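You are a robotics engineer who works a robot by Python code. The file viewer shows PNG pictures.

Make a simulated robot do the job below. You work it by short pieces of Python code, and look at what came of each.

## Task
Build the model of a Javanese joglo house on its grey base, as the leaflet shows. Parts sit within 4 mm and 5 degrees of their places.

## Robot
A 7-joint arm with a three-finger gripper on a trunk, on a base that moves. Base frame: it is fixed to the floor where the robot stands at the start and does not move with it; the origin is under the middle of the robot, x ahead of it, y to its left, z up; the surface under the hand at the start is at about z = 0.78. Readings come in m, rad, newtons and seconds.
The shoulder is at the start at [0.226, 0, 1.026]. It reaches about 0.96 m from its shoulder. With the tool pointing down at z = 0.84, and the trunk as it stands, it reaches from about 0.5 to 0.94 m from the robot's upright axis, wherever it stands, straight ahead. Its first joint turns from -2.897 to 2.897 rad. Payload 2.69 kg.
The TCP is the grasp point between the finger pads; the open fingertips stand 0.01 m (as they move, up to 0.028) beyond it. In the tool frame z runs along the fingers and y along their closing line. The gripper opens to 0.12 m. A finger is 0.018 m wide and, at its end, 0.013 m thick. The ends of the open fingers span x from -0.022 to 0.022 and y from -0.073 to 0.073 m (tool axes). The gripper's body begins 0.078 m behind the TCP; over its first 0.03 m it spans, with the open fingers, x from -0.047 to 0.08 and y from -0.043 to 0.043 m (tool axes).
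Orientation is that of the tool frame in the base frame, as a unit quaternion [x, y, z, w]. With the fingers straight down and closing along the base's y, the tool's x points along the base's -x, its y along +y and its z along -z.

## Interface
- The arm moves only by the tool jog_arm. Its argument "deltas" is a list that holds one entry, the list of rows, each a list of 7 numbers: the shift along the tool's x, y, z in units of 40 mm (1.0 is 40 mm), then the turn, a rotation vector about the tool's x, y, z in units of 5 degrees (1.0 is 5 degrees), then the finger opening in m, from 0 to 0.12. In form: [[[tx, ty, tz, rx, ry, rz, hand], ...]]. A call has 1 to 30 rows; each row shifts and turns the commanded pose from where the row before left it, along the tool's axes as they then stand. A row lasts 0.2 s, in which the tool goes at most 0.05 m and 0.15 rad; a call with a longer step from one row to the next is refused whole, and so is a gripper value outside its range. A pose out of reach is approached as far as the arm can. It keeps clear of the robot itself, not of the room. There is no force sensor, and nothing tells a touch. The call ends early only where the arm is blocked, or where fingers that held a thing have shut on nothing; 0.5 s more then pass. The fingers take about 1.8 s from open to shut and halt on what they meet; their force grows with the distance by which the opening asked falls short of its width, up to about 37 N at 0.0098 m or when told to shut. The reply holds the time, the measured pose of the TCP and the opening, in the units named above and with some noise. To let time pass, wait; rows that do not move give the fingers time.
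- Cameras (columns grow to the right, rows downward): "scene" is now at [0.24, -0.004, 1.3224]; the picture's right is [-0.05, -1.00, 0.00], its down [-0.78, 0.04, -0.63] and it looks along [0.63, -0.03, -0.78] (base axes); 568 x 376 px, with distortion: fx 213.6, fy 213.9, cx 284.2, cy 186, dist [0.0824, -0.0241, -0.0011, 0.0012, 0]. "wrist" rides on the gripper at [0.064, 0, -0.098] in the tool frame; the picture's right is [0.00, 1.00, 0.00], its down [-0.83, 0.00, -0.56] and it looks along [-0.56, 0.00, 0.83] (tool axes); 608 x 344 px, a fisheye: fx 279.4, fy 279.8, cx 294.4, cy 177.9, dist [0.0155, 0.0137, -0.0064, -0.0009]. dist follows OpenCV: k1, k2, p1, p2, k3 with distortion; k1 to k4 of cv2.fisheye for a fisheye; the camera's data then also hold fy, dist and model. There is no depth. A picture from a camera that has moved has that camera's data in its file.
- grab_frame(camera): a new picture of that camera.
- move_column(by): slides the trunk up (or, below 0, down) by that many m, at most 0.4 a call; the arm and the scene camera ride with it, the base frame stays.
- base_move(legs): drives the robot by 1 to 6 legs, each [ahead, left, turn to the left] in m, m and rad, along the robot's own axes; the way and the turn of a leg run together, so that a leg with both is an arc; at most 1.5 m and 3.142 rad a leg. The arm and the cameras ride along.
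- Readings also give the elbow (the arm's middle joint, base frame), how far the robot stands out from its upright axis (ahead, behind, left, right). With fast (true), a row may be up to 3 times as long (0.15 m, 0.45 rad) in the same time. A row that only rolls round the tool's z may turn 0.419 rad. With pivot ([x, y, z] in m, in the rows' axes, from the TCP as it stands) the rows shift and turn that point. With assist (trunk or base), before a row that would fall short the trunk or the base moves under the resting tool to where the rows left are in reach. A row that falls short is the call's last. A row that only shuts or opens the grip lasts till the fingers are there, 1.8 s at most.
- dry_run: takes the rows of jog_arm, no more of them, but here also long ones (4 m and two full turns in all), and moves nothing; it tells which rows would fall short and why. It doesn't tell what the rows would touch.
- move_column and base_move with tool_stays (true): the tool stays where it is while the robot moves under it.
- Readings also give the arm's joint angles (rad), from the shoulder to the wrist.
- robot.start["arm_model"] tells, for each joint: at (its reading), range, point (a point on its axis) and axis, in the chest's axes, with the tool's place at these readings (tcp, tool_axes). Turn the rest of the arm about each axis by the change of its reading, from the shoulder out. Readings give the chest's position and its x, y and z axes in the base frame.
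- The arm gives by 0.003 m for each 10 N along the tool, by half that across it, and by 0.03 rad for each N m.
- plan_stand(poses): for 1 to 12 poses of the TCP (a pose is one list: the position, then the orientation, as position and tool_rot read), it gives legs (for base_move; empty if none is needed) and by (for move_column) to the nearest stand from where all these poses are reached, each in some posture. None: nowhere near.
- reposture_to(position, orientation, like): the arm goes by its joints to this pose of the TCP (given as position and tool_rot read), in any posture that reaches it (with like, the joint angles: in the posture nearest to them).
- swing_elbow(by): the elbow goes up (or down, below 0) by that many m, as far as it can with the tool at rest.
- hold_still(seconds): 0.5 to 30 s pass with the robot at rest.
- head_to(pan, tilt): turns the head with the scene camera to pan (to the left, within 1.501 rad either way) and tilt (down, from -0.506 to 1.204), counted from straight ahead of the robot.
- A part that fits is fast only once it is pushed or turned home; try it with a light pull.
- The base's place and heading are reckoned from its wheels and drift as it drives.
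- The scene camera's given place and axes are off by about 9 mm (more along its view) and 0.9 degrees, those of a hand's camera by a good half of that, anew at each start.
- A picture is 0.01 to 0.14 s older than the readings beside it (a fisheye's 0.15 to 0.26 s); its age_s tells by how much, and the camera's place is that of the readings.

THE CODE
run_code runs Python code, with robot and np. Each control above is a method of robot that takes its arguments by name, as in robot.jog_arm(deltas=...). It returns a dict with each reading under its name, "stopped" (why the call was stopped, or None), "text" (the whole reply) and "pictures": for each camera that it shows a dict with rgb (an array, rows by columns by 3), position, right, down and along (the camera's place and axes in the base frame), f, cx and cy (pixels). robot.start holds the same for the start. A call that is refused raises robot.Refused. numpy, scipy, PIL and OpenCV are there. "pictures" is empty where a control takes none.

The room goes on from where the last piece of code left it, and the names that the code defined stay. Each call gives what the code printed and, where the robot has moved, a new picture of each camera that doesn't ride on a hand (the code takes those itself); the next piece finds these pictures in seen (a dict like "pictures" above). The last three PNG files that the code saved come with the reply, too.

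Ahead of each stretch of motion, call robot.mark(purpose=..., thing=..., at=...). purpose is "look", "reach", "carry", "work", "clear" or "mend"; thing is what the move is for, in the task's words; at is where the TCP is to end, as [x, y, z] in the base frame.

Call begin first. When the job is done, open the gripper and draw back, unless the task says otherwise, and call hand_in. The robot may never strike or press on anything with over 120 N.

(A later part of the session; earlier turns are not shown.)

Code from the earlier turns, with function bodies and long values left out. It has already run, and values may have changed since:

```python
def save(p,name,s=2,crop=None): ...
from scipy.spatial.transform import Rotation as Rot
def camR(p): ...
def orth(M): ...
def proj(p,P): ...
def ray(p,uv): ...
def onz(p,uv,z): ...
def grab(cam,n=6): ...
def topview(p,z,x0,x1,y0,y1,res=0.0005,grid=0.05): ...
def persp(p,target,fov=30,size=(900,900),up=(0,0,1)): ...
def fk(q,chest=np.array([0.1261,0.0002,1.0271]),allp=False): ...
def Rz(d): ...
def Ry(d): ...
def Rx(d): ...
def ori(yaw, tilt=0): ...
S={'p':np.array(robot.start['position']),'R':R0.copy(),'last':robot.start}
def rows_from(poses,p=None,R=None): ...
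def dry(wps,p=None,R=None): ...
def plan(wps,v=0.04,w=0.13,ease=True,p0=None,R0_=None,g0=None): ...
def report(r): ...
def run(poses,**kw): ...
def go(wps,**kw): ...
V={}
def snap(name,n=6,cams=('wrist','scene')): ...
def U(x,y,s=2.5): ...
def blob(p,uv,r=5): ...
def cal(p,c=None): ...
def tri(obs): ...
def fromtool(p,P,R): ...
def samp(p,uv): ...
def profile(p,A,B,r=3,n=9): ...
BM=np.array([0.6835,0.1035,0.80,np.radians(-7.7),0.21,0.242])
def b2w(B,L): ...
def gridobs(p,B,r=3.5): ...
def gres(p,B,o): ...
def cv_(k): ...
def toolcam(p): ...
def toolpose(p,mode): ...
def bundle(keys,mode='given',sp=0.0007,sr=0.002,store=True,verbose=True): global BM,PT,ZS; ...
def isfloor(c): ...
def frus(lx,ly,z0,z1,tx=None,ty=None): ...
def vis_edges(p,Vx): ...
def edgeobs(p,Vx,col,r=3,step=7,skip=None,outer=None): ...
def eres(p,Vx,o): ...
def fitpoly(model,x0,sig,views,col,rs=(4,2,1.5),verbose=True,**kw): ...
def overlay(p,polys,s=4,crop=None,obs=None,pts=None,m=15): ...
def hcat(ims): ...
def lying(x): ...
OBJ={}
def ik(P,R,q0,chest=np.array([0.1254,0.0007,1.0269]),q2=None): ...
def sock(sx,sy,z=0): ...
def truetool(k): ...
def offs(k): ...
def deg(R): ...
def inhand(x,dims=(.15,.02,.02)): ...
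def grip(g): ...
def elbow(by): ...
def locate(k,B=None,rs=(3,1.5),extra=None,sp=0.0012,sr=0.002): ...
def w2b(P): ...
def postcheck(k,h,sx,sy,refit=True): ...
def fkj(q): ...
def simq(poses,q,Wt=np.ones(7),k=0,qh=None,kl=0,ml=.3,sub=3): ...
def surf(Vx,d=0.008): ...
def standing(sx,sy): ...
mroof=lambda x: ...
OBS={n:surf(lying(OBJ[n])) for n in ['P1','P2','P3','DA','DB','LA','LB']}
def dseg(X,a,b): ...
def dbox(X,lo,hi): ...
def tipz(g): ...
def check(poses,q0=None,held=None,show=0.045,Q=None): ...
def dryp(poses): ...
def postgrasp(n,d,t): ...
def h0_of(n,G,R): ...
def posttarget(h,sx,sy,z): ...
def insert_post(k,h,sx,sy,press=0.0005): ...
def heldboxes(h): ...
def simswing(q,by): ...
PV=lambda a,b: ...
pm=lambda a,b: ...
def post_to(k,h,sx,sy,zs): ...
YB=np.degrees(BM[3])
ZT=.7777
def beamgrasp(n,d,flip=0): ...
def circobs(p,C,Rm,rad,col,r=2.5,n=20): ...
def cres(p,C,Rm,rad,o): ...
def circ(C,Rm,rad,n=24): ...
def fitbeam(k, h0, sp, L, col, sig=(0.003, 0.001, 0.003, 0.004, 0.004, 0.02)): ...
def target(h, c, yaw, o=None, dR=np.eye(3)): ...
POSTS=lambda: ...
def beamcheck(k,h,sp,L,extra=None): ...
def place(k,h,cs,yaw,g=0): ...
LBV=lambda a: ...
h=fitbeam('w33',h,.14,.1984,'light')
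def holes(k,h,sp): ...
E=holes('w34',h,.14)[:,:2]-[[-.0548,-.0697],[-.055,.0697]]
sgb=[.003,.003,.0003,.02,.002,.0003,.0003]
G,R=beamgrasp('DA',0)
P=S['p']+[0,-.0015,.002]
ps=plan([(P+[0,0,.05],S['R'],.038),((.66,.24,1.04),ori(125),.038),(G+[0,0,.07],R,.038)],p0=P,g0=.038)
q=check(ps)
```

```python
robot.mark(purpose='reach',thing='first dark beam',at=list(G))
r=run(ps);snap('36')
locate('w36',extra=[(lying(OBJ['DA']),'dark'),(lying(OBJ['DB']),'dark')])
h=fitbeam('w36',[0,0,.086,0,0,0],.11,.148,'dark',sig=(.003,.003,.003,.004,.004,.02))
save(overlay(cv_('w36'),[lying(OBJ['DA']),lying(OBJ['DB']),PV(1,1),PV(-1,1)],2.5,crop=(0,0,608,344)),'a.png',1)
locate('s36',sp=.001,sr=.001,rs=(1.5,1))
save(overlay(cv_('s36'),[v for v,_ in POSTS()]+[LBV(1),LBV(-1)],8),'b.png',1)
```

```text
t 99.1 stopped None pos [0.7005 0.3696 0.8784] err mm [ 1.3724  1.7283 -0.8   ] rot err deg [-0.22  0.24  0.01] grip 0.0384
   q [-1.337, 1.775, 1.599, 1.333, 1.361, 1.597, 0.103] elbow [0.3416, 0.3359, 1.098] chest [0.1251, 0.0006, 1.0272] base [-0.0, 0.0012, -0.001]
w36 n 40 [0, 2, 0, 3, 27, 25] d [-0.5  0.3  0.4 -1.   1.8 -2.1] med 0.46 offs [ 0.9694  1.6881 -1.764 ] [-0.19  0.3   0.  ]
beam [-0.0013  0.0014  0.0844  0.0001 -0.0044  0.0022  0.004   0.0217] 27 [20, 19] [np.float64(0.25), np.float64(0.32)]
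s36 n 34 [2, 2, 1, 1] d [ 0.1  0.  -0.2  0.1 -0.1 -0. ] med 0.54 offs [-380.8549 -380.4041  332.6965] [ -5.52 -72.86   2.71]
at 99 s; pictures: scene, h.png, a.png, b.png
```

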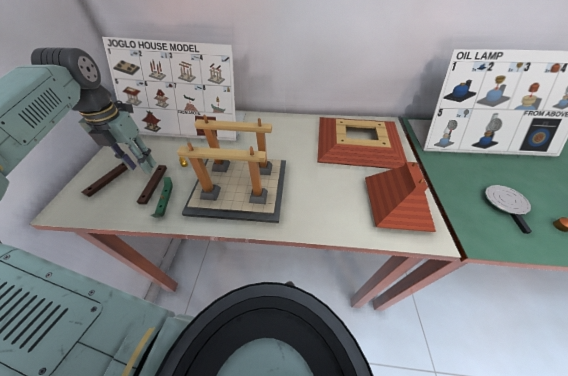

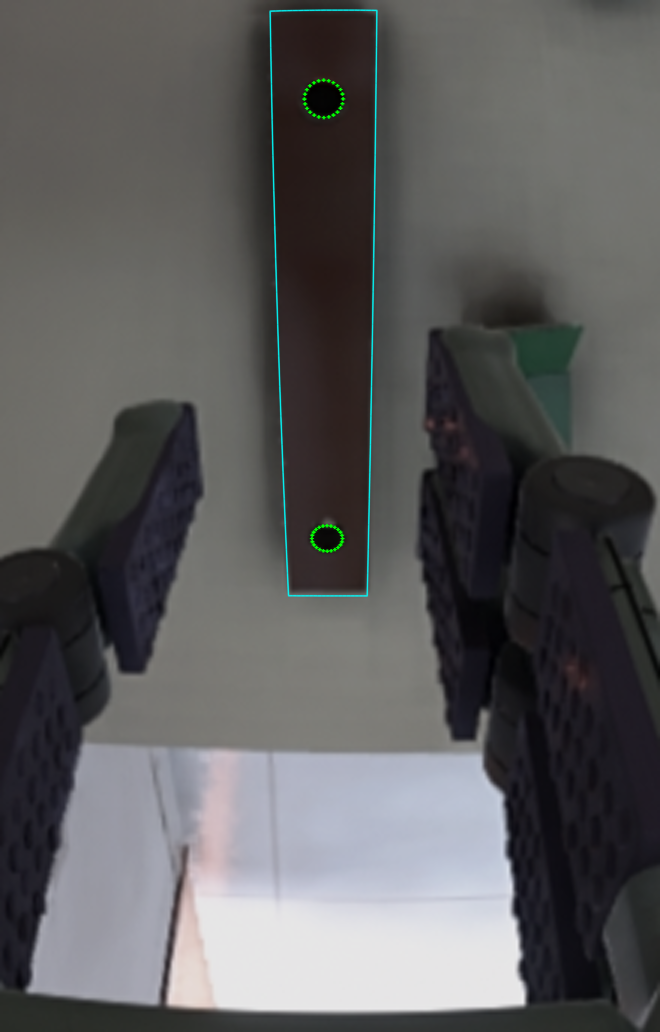

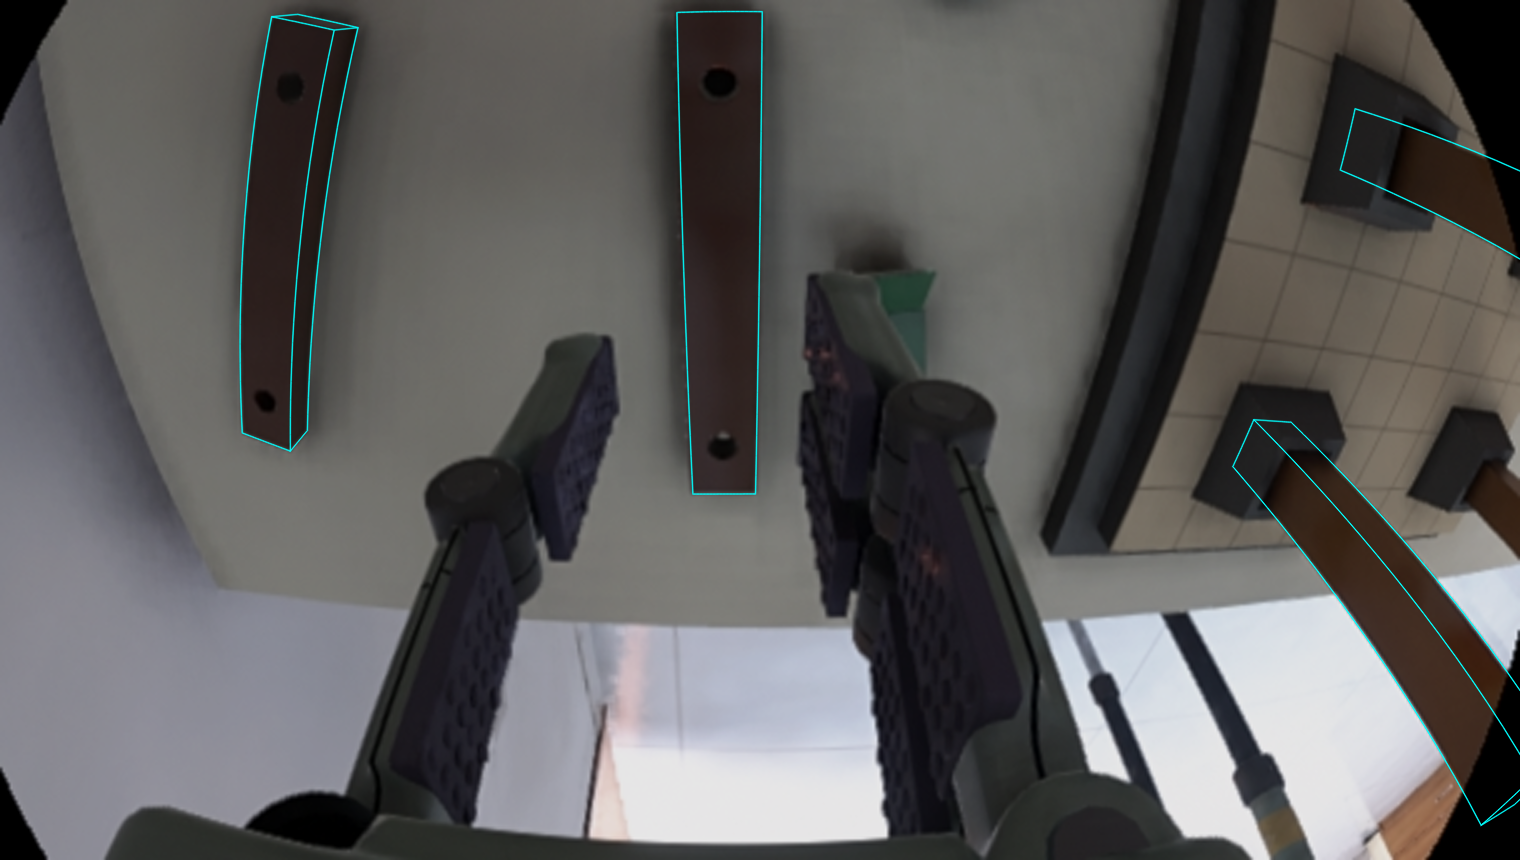

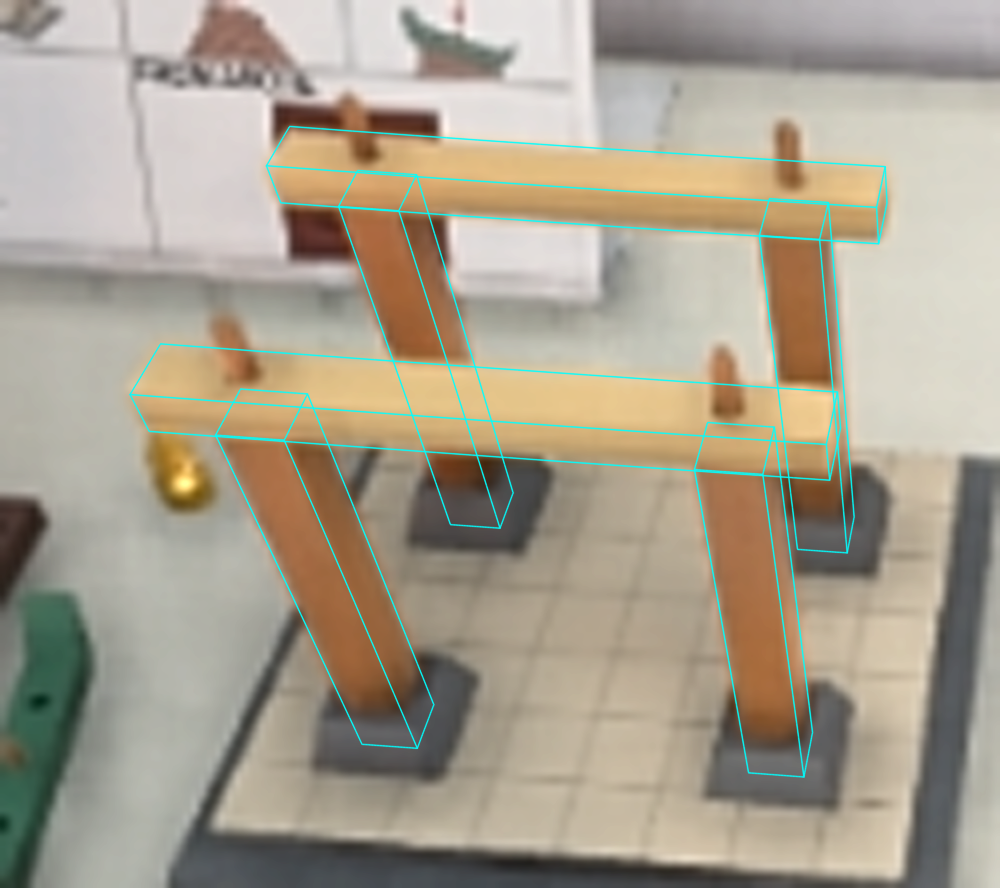

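```python
del OBS['DA']
G=S['p']+[0,-.0005,-.0686]
r=run(plan([(G+[0,0,.03],R,.038),(G,R,.038,.02)])+[(G,R,.038),(G,R,0)])
snap('37',cams=('wrist',))
h=fitbeam('w37',[-.001,0,.016,0,0,0],.11,.148,'dark')
if .02<r['gripper_width']<.023:
    OFF=np.array([-.0018,.0003,-.0007])
    T,Rb=target(h,[0,-.07,.191+.014],180)
    ps=plan([(G+[0,0,.06],R,0),((.69,.29,1.02),ori(173),0),(T+[.01,.12,.028],Rb,0),(T+[0,0,.014],Rb,0),(T,Rb,0,.015)])
    q=check(ps[:-2],held=[((-.076,-.011,.015),(.076,.011,.03))]);dryp(ps)
    robot.mark(purpose='carry',thing='dark beam onto the right pins',at=list(T-[0,0,.027]))
```

```text
t 101.0 stopped None pos [0.7008 0.3687 0.8102] err mm [ 1.6724  1.3283 -0.4   ] rot err deg [-0.13 -0.22 -0.22] grip 0.0226
   q [-1.349, 1.689, 1.665, 1.377, 1.433, 1.496, 0.082] elbow [0.3406, 0.34, 1.067] chest [0.1251, 0.0007, 1.0272] base [-0.0, 0.0012, -0.001]
beam [-0.0019  0.0001  0.0176  0.0002 -0.0009  0.0019  0.0046  0.0218] 26 [20, 20] [np.float64(0.18), np.float64(0.09)]
13 rows; qend [-1.1   2.09  1.3   1.75  1.01  1.71 -0.62] margin [1.51 0.07 0.92 0.82 1.45 0.23 2.38] elbow [0.396 0.26  1.213]
    {'fin-held': (0.043, 0), 'green-fing': (0.017, 0), 'green-held': (0.029, 0), 'table-fing': (0.024, 0), 'table-held': (0.022, 0), 'FR-fing': (0.037, 12), 'FR-held': (0.025, 12), 'NR-fing': (0.043, 12), 'NR-held': (0.025, 12), 'FL-held': (0.034, 8), 'NL-fing': (0.039, 8), 'NL-held': (0.034, 8)}
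every row is in reach
at 101 s; pictures: scene, h.png
```

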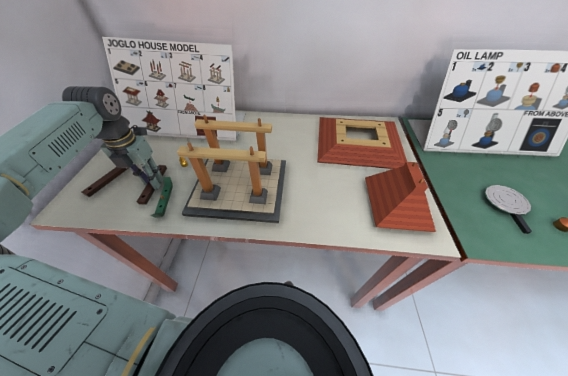

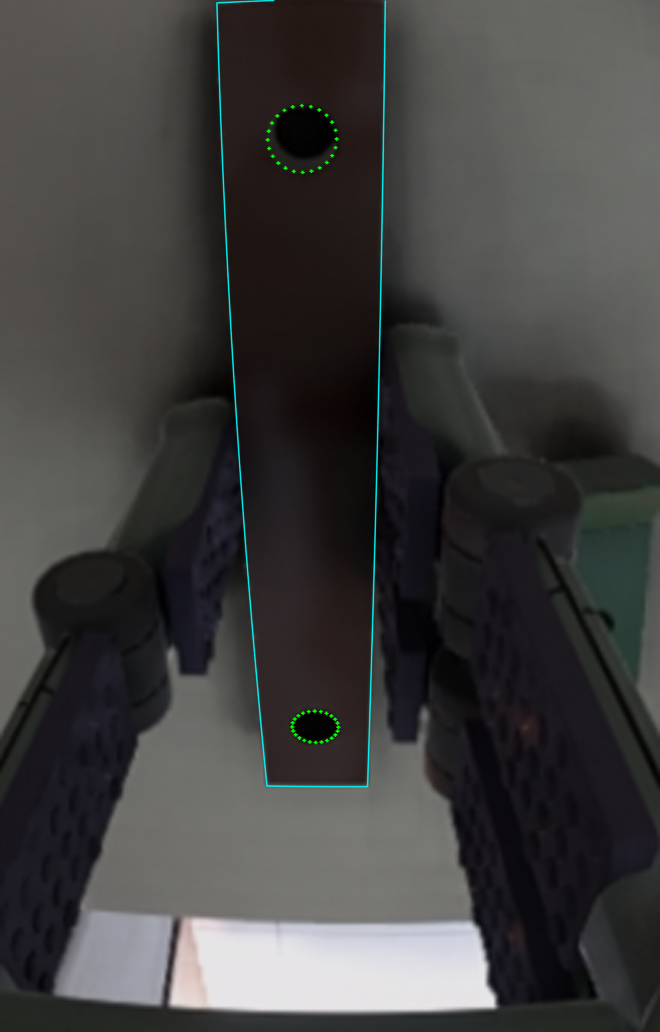

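```python
r=run(ps);snap('38')
h=fitbeam('w38',h,.11,.148,'dark')
beamcheck('w38',h,.11,.148,[])
save(np.clip(V['w38']['rgb']*2.,0,255).astype(np.uint8),'b.png',10,(250,15,315,80))
```

```text
t 104.5 stopped None pos [0.6727 0.0343 1.0268] err mm [-0.2927  1.2878 -2.2316] rot err deg [ 0.14  0.15 -0.09] grip 0.0226
   q [-1.084, 2.014, 1.288, 1.785, 1.07, 1.726, -0.67] elbow [0.4048, 0.2654, 1.1888] chest [0.1251, 0.0007, 1.0271] base [-0.0, 0.0012, -0.001]
beam [-0.002   0.0001  0.0176  0.0004 -0.0003  0.0032  0.0047  0.0218] 29 [19, 20] [np.float64(0.57), np.float64(0.08)]
w38 n 29 [0, 5, 0, 1] d [ 1.7  0.7  0.1 -1.1  1.1 -0.7] med 0.48 offs [-1.6886  0.0332 -2.573 ] [-0.05  0.12 -0.02]
holes (bottom) in base frame mm [array([ 55.0567, -70.4304, 189.0447]), array([-54.9431, -70.2452, 189.203 ])]
at 104 s; pictures: scene, h.png, a.png, b.png
```

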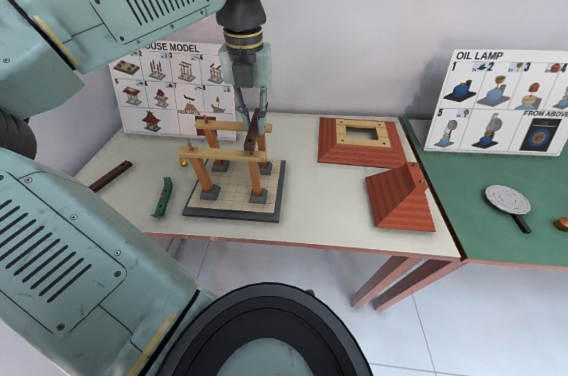

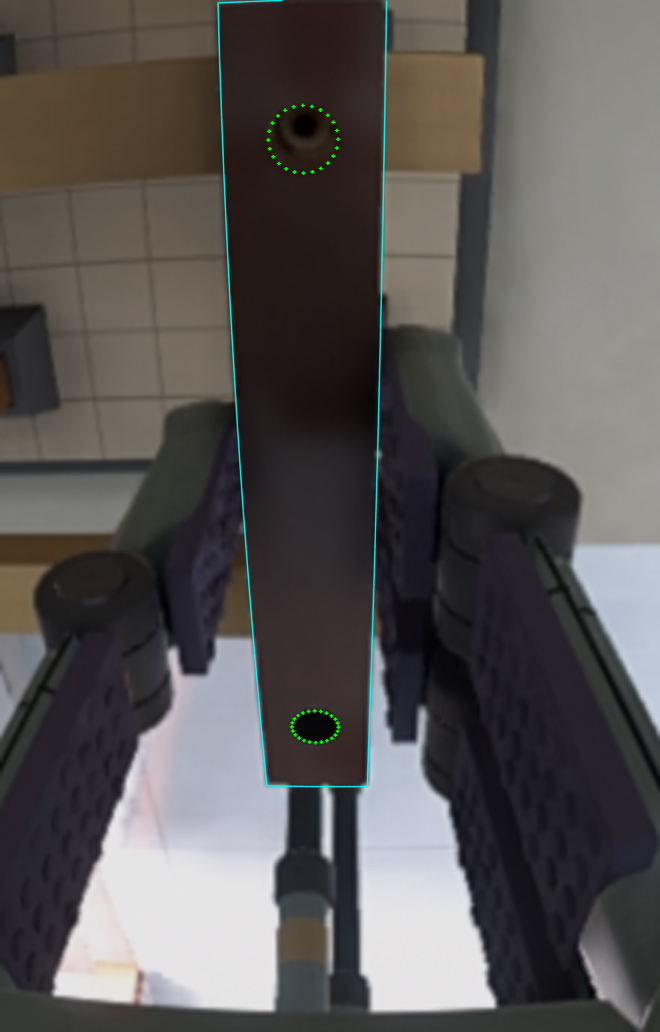

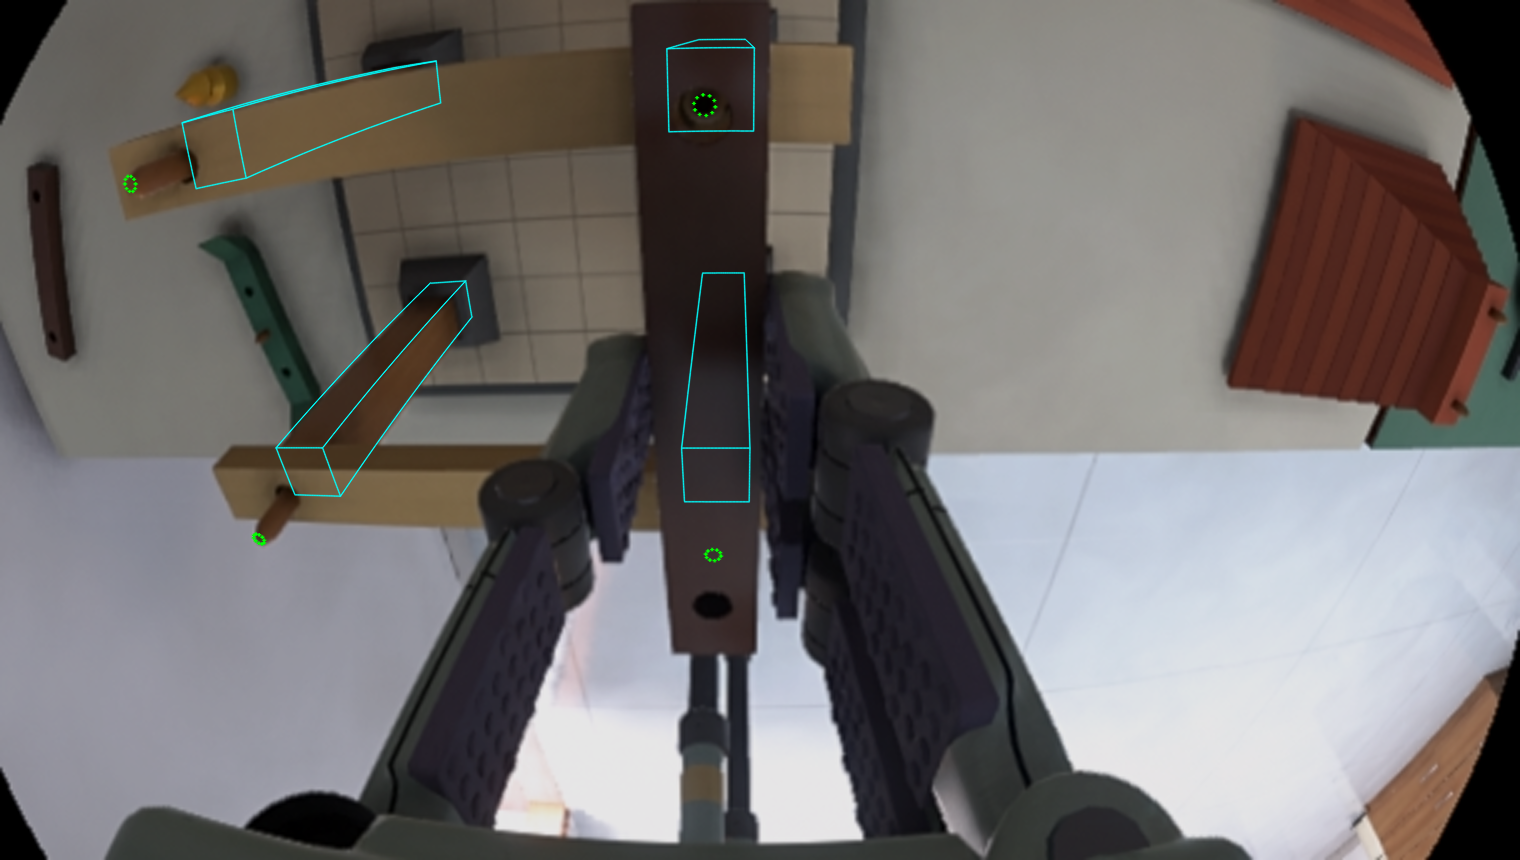

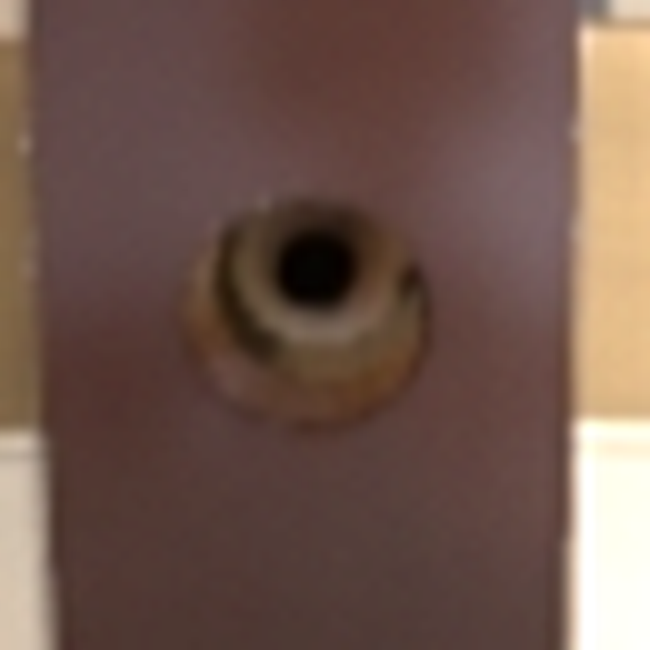

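```python
P=S['p']+[.0002,.0004,0];z0=.1891
r=run([(P+[0,0,z-z0],S['R'],0) for z in [.185,.182,.179,.175,.170,.166,.1635]])
snap('39');h2=fitbeam('w39',h,.11,.148,'dark');beamcheck('w39',h,.11,.148,[])
save(V['s39'],'b.png',6,(160,80,310,230))
DBV=lambda b:b2w(BM,frus(.148,.022,.1645,.1785)+[0,b*.07,0])
```

```text
t 106.1 stopped None pos [0.6717 0.0345 1.0016] err mm [-1.4927  1.0878 -1.8316] rot err deg [ 0.13  0.04 -0.09] grip 0.0226
   q [-1.093, 1.986, 1.318, 1.831, 1.101, 1.688, -0.684] elbow [0.4074, 0.2732, 1.1812] chest [0.125, 0.0007, 1.0272] base [-0.0, 0.0012, -0.001]
beam [-0.0022  0.0001  0.0178  0.0006 -0.0008  0.0007  0.0049  0.0218] 26 [20, 18] [np.float64(0.57), np.float64(0.16)]
w39 n 30 [0, 5, 1, 1] d [ 0.6 -0.3  0.4 -0.5 -0.4 -0.4] med 0.4 offs [-2.254   0.3559 -1.1035] [-0.01  0.03 -0.06]
holes (bottom) in base frame mm [array([ 54.6451, -69.7734, 164.9957]), array([-55.3546, -69.5125, 164.9845])]
at 106 s; pictures: scene, h.png, a.png, b.png
```

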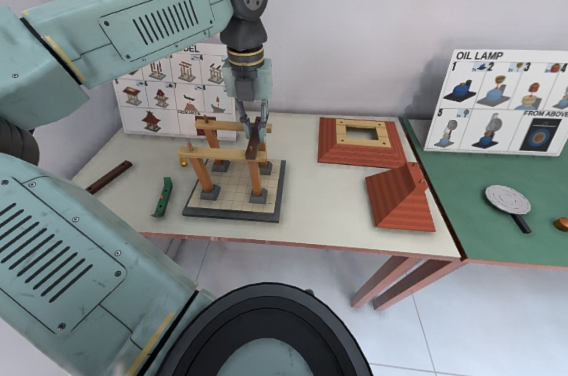

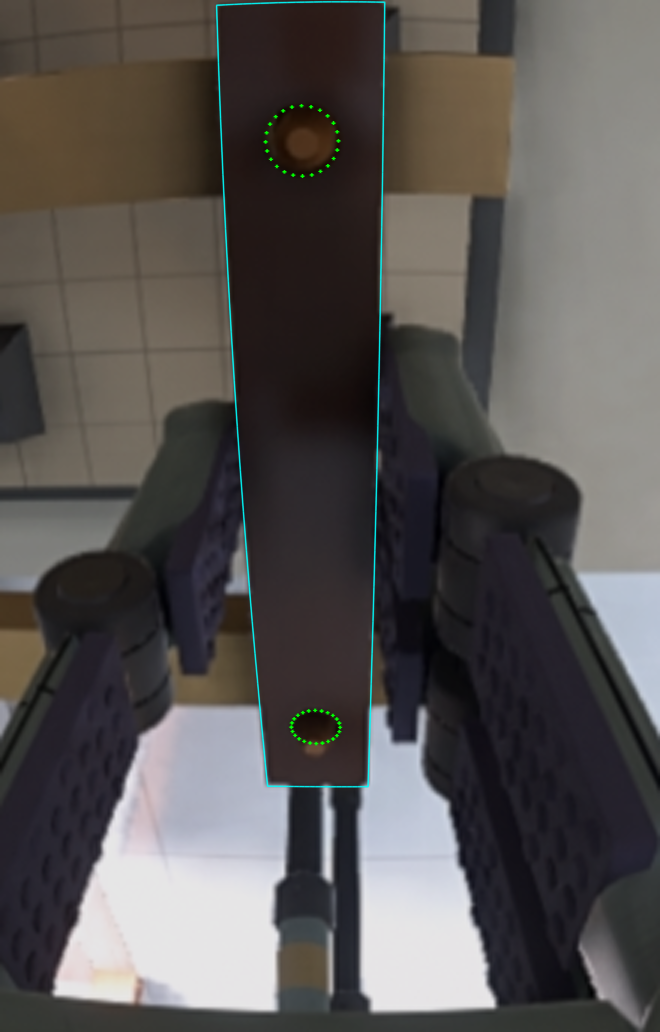

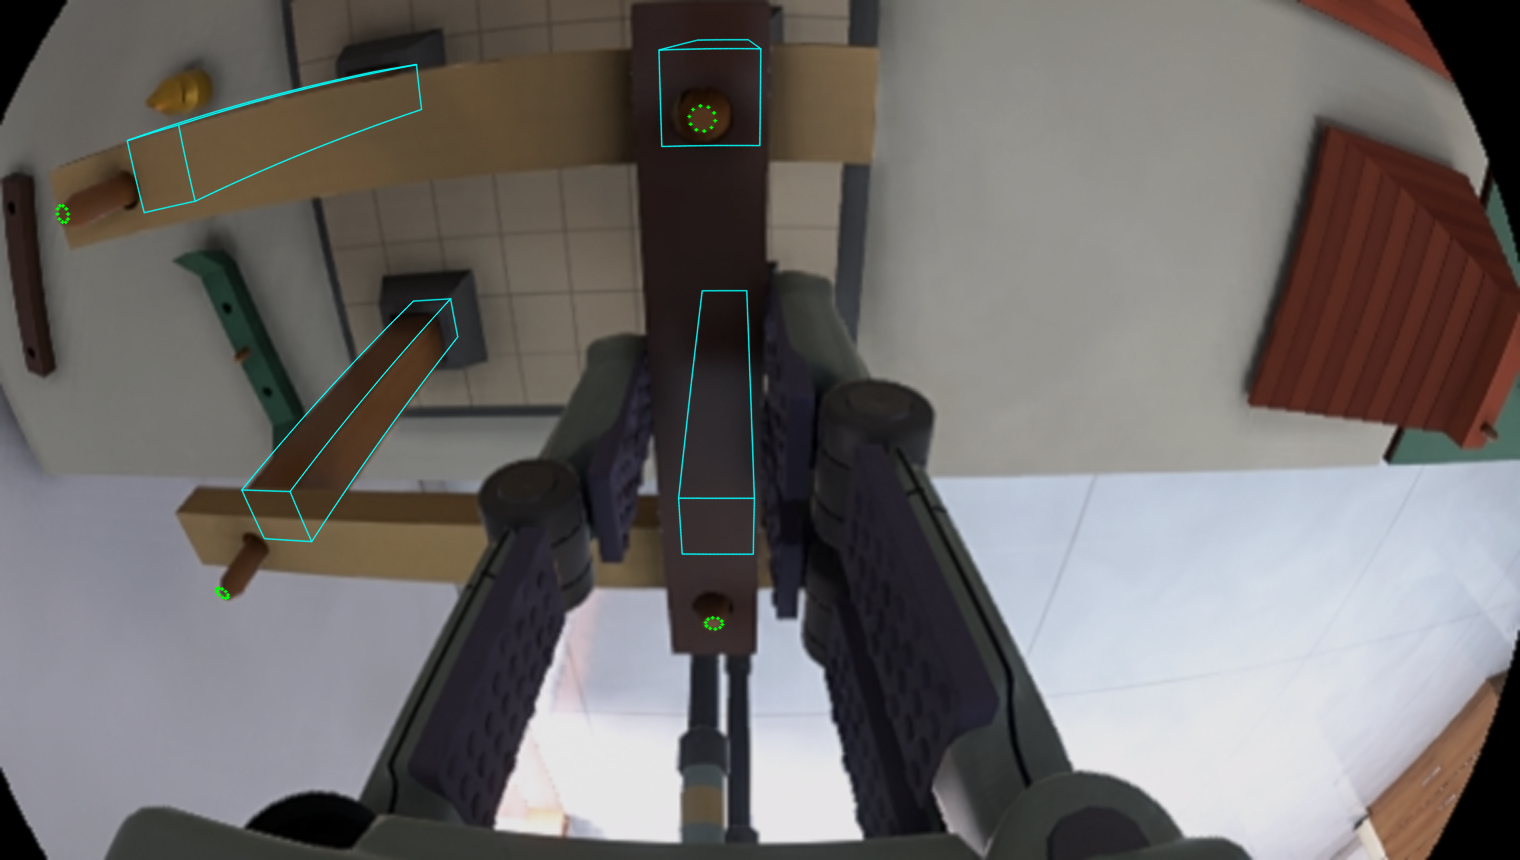

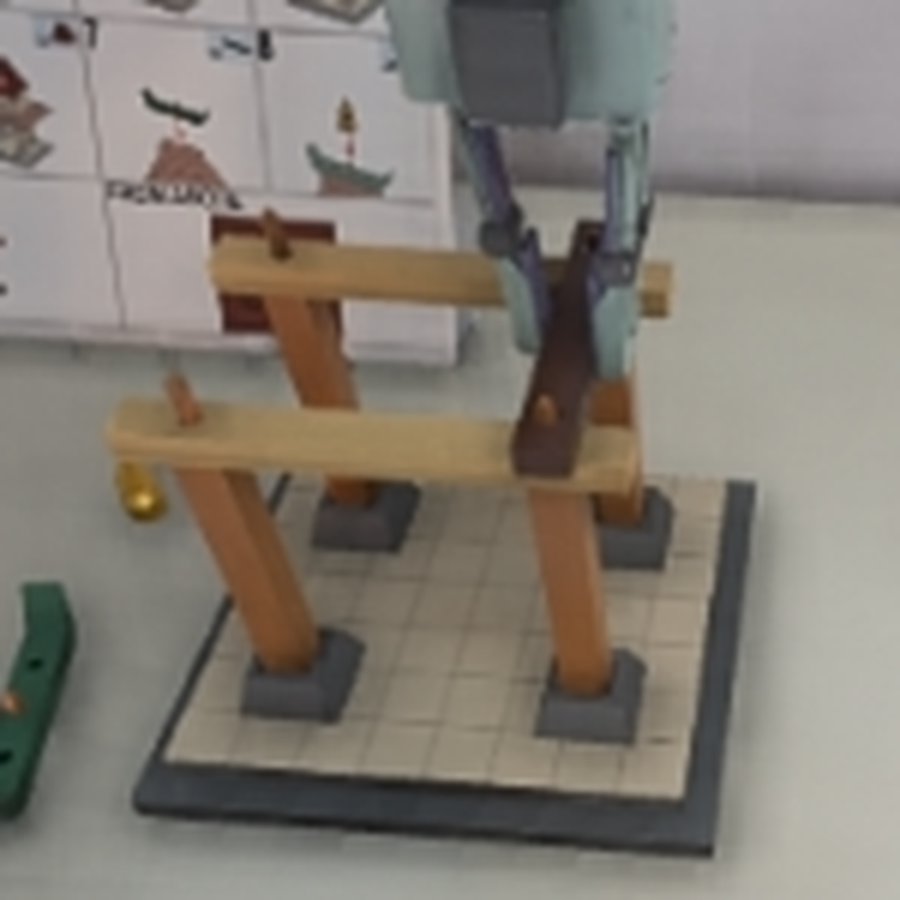

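```python
OBS['beamR']=surf(DBV(-1))
OFF=np.array([.0005,.001,-.0015]);G,R=beamgrasp('DB',0)
P=S['p']+[0,0,.0005]
ps=plan([(P+[0,0,.045],S['R'],.04),((.70,.27,1.04),ori(165),.04),(G+[-.003,-.004,.07],R,.042)],p0=P,g0=.038);q=check(ps)
tx=dry(ps+[(G,R,.042)])['text'];print(tx)
check(plan([(G,R,.042)],p0=ps[-1][0],R0_=R,g0=.042),q)
if tx=='every row is in reach':
    robot.mark(purpose='clear',thing='dark beam on the right pins',at=list(P))
    r=run([(P,S['R'],.038)])
    robot.mark(purpose='reach',thing='second dark beam',at=list(G))
    r=run(ps);snap('40')
    h=fitbeam('w40',[0,-.005,.086,0,0,0],.11,.148,'dark',sig=(.003,.003,.003,.004,.004,.02))
    locate('w40',extra=[(lying(OBJ['DB']),'dark')])
    save(overlay(cv_('w40'),[lying(OBJ['DB'])],2.5,crop=(0,0,608,344)),'a.png',1)
```

```text
17 rows; qend [-1.06  1.69  1.53  0.55  1.54  1.69  1.  ] margin [1.6  0.12 1.03 0.51 1.32 0.13 2.  ] elbow [0.43  0.296 1.07 ]
    {'FR-fing': (0.031, 0), 'NR-fing': (0.038, 0), 'FL-fing': (0.039, 5), 'NL-fing': (0.037, 6), 'beamF-fing': (0.036, 0), 'beamN-fing': (0.04, 0), 'beamR-fing': (0.019, 0)}
every row is in reach
2 rows; qend [-1.06  1.59  1.56  0.55  1.57  1.6   1.  ] margin [1.79 0.52 1.01 0.51 1.29 0.36 2.  ] elbow [0.431 0.298 1.035]
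    {'DB-fing': (0.009, 1), 'table-fing': (0.006, 1)}
t 106.9 stopped None pos [0.6729 0.0344 1.0014] err mm [-0.2927  0.9878 -2.5316] rot err deg [ 0.13  0.04 -0.09] grip 0.0381
   q [-1.089, 1.986, 1.319, 1.827, 1.103, 1.688, -0.682] elbow [0.4073, 0.2738, 1.1815] chest [0.1251, 0.0007, 1.0271] base [-0.0, 0.0012, -0.001]
t 110.9 stopped None pos [0.7278 0.5042 0.8791] err mm [ 3.7581  1.7864 -0.1   ] rot err deg [ 0.08 -0.14 -0.08] grip 0.0414
   q [-1.03, 1.689, 1.543, 0.476, 1.539, 1.688, 1.035] elbow [0.4414, 0.2874, 1.0709] chest [0.125, 0.0007, 1.0272] base [-0.0, 0.0012, -0.001]
beam [-0.0001 -0.0043  0.085  -0.0001 -0.0049  0.0013  0.0041  0.0217] 20 [20, 20] [np.float64(0.2), np.float64(0.34)]
w40 n 0 [0, 0, 0, 0, 22] d [ 1.8 -0.8 -0.1  0.3  1.6 -0.8] med 0.16 offs [ 1.7772  0.6854 -1.262 ] [-0.04 -0.16 -0.12]
at 111 s; pictures: scene, h.png, a.png
```

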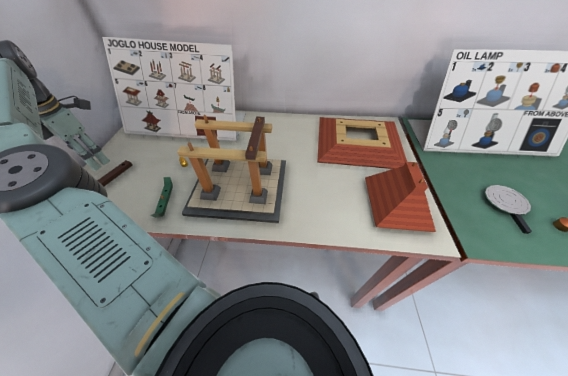

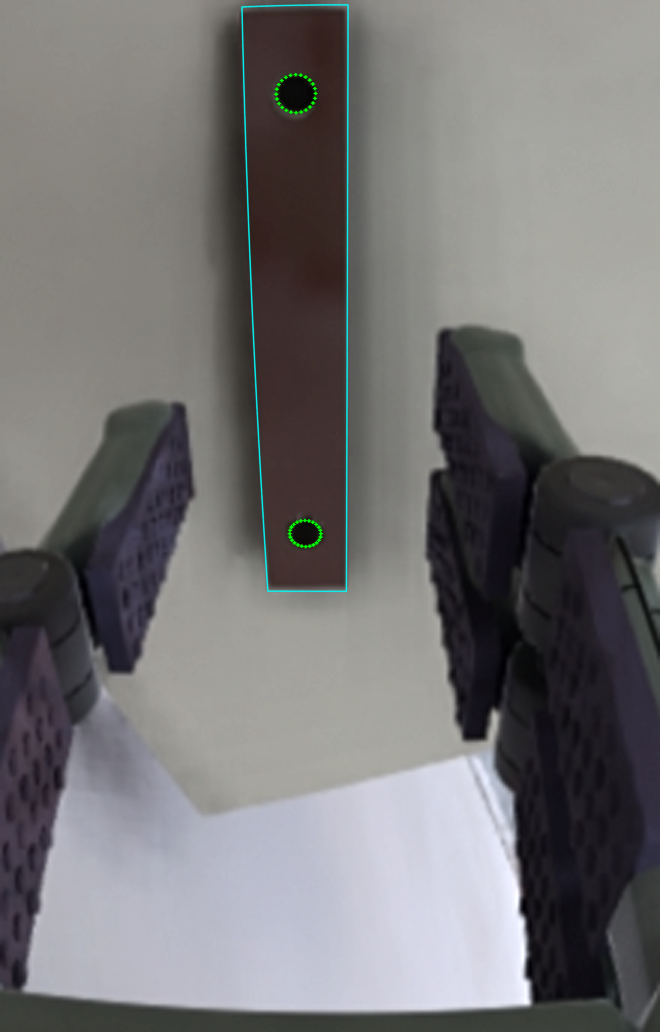

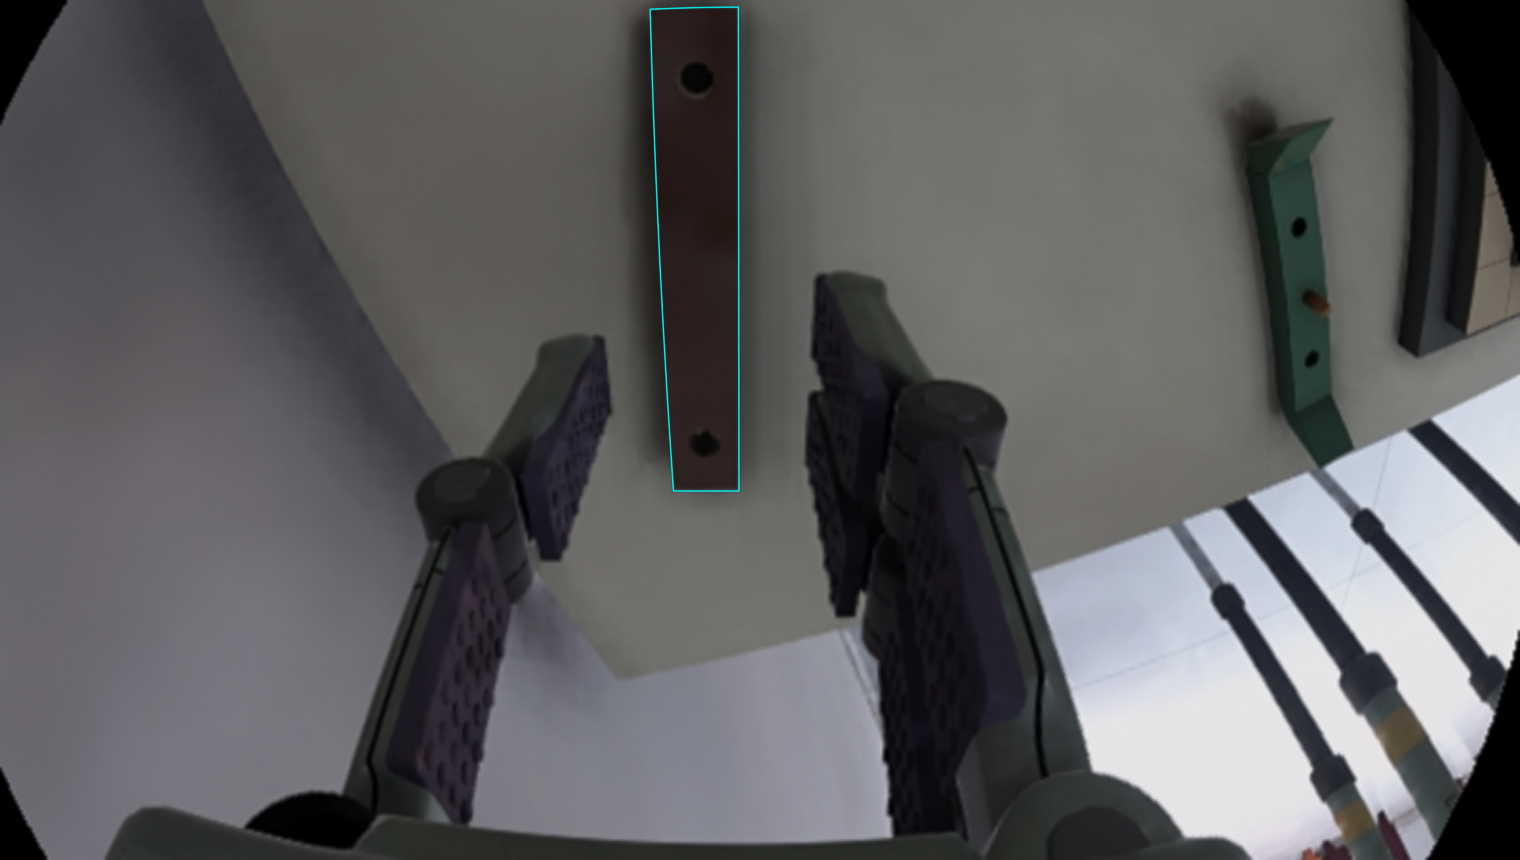

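```python
del OBS['DB']
G=S['p']+R@[0,-.0043,.0698]
r=run(plan([(G+[0,0,.03],R,.042),(G,R,.042,.02)])+[(G,R,.042),(G,R,0)])
snap('41',cams=('wrist',))
h=fitbeam('w41',[0,0,.016,0,0,0],.11,.148,'dark')
if .02<r['gripper_width']<.0235:
    OFF=np.array([-.0018,.0003,-.0015])
    T,Rb=target(h,[0,.07,.191+.014],180)
    ps=plan([(G+[-.003,-.01,.06],R,0),((.70,.30,1.03),ori(168),0),(T+[0,0.012,.018],Rb,0),(T,Rb,0,.015)])
    q=check(ps[:-2],held=[((-.076,-.011,.015),(.076,.011,.03))]);dryp(ps)
    robot.mark(purpose='carry',thing='dark beam onto the left pins',at=list(T-[0,0,.027]))
    r=run(ps);snap('42')
    h=fitbeam('w42',h,.11,.148,'dark')
    beamcheck('w42',h,.11,.148,[])
    save(np.clip(V['w42']['rgb']*2.,0,255).astype(np.uint8),'b.png',10,(250,15,315,80))
    print(proj(cv_('w42'),sock(1,1,.1845)))
```

```text
t 112.9 stopped None pos [0.7298 0.508  0.8084] err mm [ 3.7601  1.7788 -1.    ] rot err deg [ 0.08 -0.14 -0.22] grip 0.022
   q [-1.04, 1.595, 1.569, 0.499, 1.562, 1.59, 1.031] elbow [0.4399, 0.2911, 1.0357] chest [0.1251, 0.0007, 1.0271] base [-0.0, 0.0012, -0.001]
beam [-0.0005 -0.      0.0155  0.0005  0.0026 -0.0008  0.0046  0.0218] 26 [20, 20] [np.float64(0.12), np.float64(0.15)]
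12 rows; qend [-1.24  1.96  1.29  1.56  1.17  1.84 -0.3 ] margin [1.58 0.2  1.01 0.54 1.31 0.15 2.02] elbow [0.366 0.3   1.173]
    {'table-fing': (0.023, 0), 'table-held': (0.021, 0), 'FL-fing': (0.039, 11), 'FL-held': (0.024, 11), 'NL-fing': (0.038, 10), 'NL-held': (0.024, 11), 'beamF-held': (0.043, 10), 'beamN-held': (0.044, 10)}
every row is in reach
t 116.1 stopped None pos [0.6905 0.1722 1.0274] err mm [-0.0991  0.3898 -0.34  ] rot err deg [ 0.13 -0.05 -0.4 ] grip 0.022
   q [-1.232, 1.934, 1.295, 1.613, 1.187, 1.815, -0.333] elbow [0.3673, 0.3049, 1.1629] chest [0.1251, 0.0007, 1.0268] base [-0.0, 0.0012, -0.001]
beam [-0.0001 -0.      0.0152  0.0002  0.0047 -0.001   0.0047  0.0217] 28 [20, 20] [np.float64(0.09), np.float64(0.11)]
w42 n 37 [0, 2, 0, 1] d [ 0.2  1.9 -1.9 -1.3  1.7 -1.5] med 0.41 offs [-0.394   0.7053  1.0888] [ 0.01 -0.09 -0.33]
holes (bottom) in base frame mm [array([ 56.7516,  70.2517, 194.1466]), array([-53.246 ,  70.8726, 193.7538])]
[282.3713  40.4501]
at 116 s; pictures: scene, h.png, a.png, b.png
```

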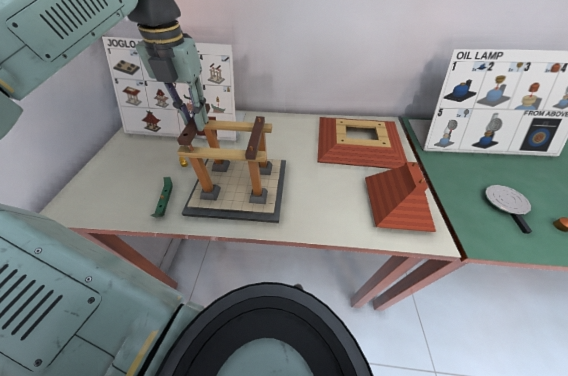

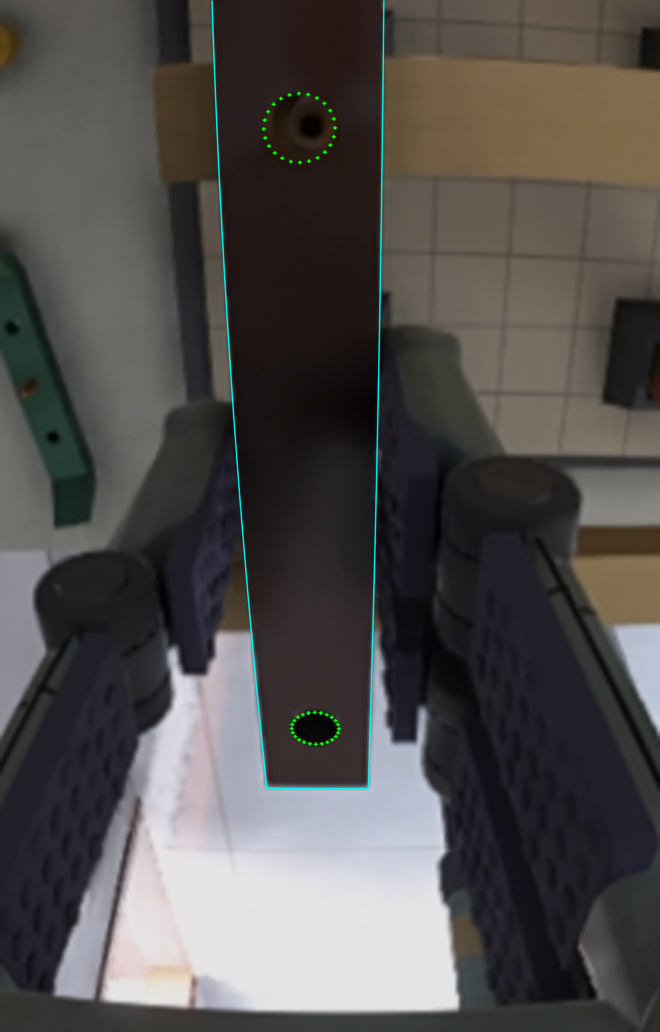

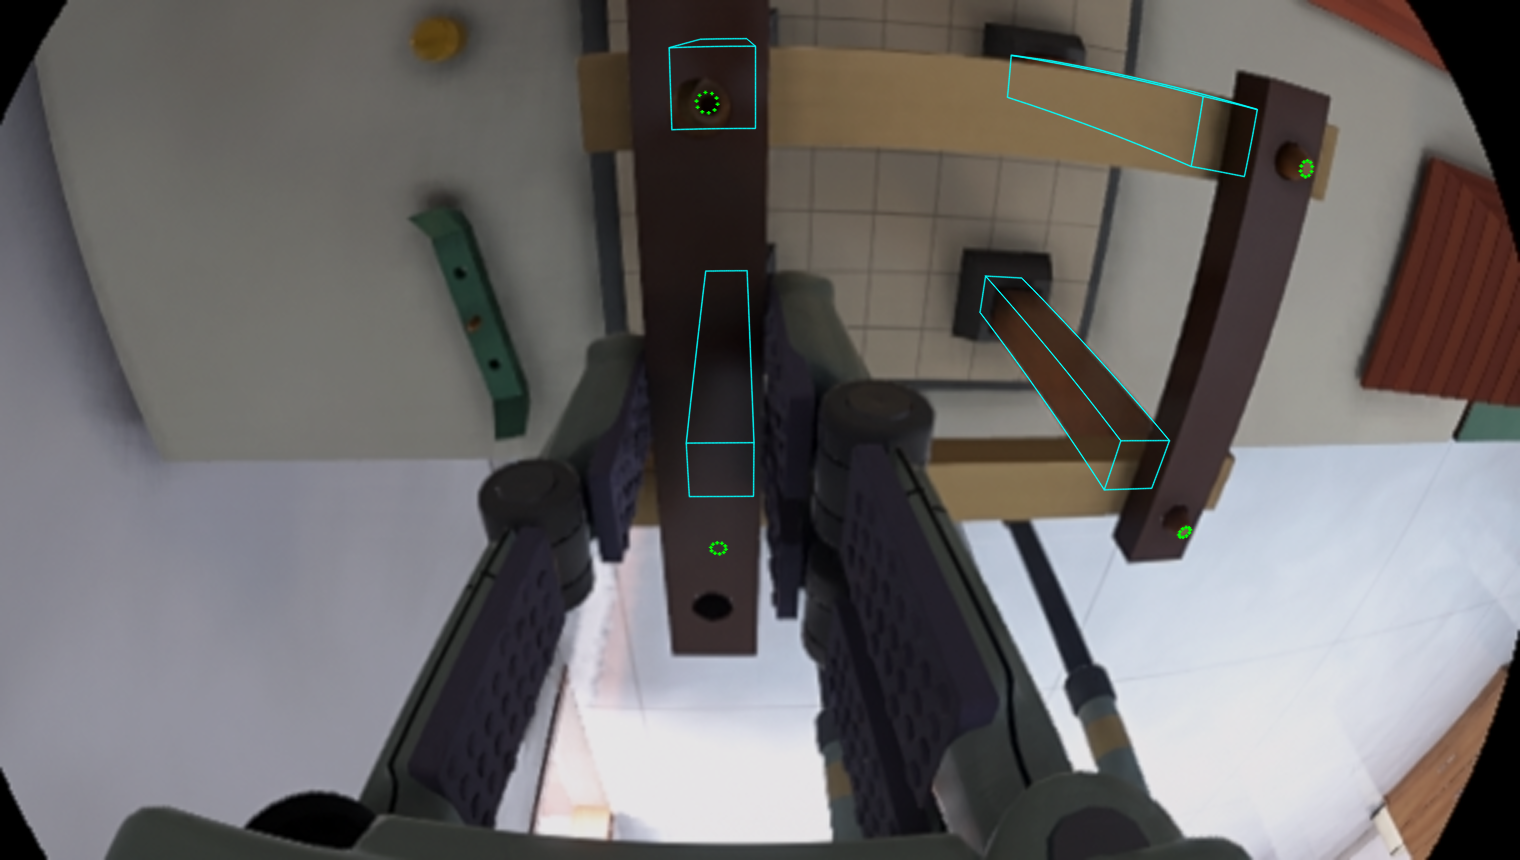

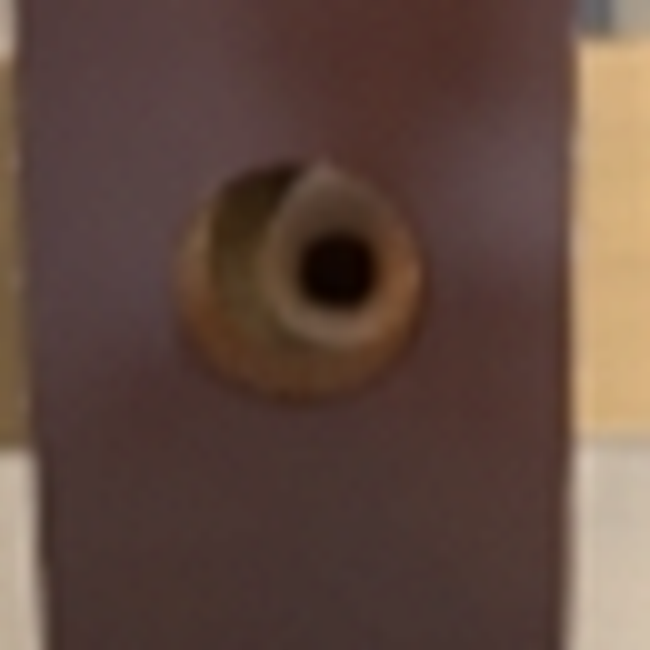

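```python
r=place('w42',h,[[-.0003,.0697,z+.014] for z in [.190,.1872]],180-.15)
snap('43');beamcheck('w43',h,.11,.148,[])
E=holes('w43',h,.11)[:,:2]-[[.0547,.0697],[-.0553,.0697]];print(E*1000)
if np.linalg.norm(E,axis=1).max()<.0016:
    d=Rz(YB)@np.r_[-E.mean(0)*.7,0];P=S['p']+d;z0=holes('w43',h,.11)[:,2].mean()
    r=run([(P+[0,0,z-z0],S['R'],0) for z in [.184,.181,.178,.174,.169,.165,.1633]])
    snap('44');h2=fitbeam('w44',h,.11,.148,'dark');beamcheck('w44',h,.11,.148,[])
    save(V['s44'],'b.png',6,(160,80,310,230))
```

```text
t 116.9 stopped None pos [0.6891 0.1729 1.0212] err mm [0.5478 1.6728 0.2108] rot err deg [ 0.13 -0.02 -0.46] grip 0.022
   q [-1.237, 1.927, 1.302, 1.625, 1.189, 1.81, -0.342] elbow [0.3642, 0.3032, 1.1604] chest [0.1251, 0.0007, 1.0268] base [-0.0, 0.0012, -0.001]
w43 n 38 [0, 0, 0, 0] d [ 1.5  0.5  0.1 -1.7  2.4 -1.7] med 0.37 offs [-1.2752  0.9979 -1.1915] [ 0.03  0.08 -0.08]
holes (bottom) in base frame mm [array([ 53.6977,  69.9636, 184.7521]), array([-56.3016,  69.7718, 185.0886])]
[[-1.0023  0.2636]
 [-1.0016  0.0718]]
t 118.4 stopped None pos [0.6893 0.1733 1.0001] err mm [0.0688 2.2845 0.7312] rot err deg [-0.01 -0.36 -0.34] grip 0.022
   q [-1.246, 1.899, 1.323, 1.663, 1.216, 1.773, -0.356] elbow [0.3672, 0.3103, 1.1481] chest [0.1247, 0.0007, 1.027] base [-0.0, 0.0012, -0.001]
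beam [-0.0005  0.0001  0.0149  0.001   0.0046  0.0008  0.005   0.0217] 24 [20, 19] [np.float64(0.43), np.float64(0.34)]
w44 n 35 [0, 1, 0, 1] d [ 0.7  1.4 -0.6 -2.6  1.5 -2.5] med 0.29 offs [-0.7329  0.2025  0.6184] [ 0.11 -0.35 -0.22]
holes (bottom) in base frame mm [array([ 55.256 ,  69.0691, 165.3398]), array([-54.743 ,  69.1357, 164.8776])]
at 118 s; pictures: scene, h.png, a.png, b.png
```

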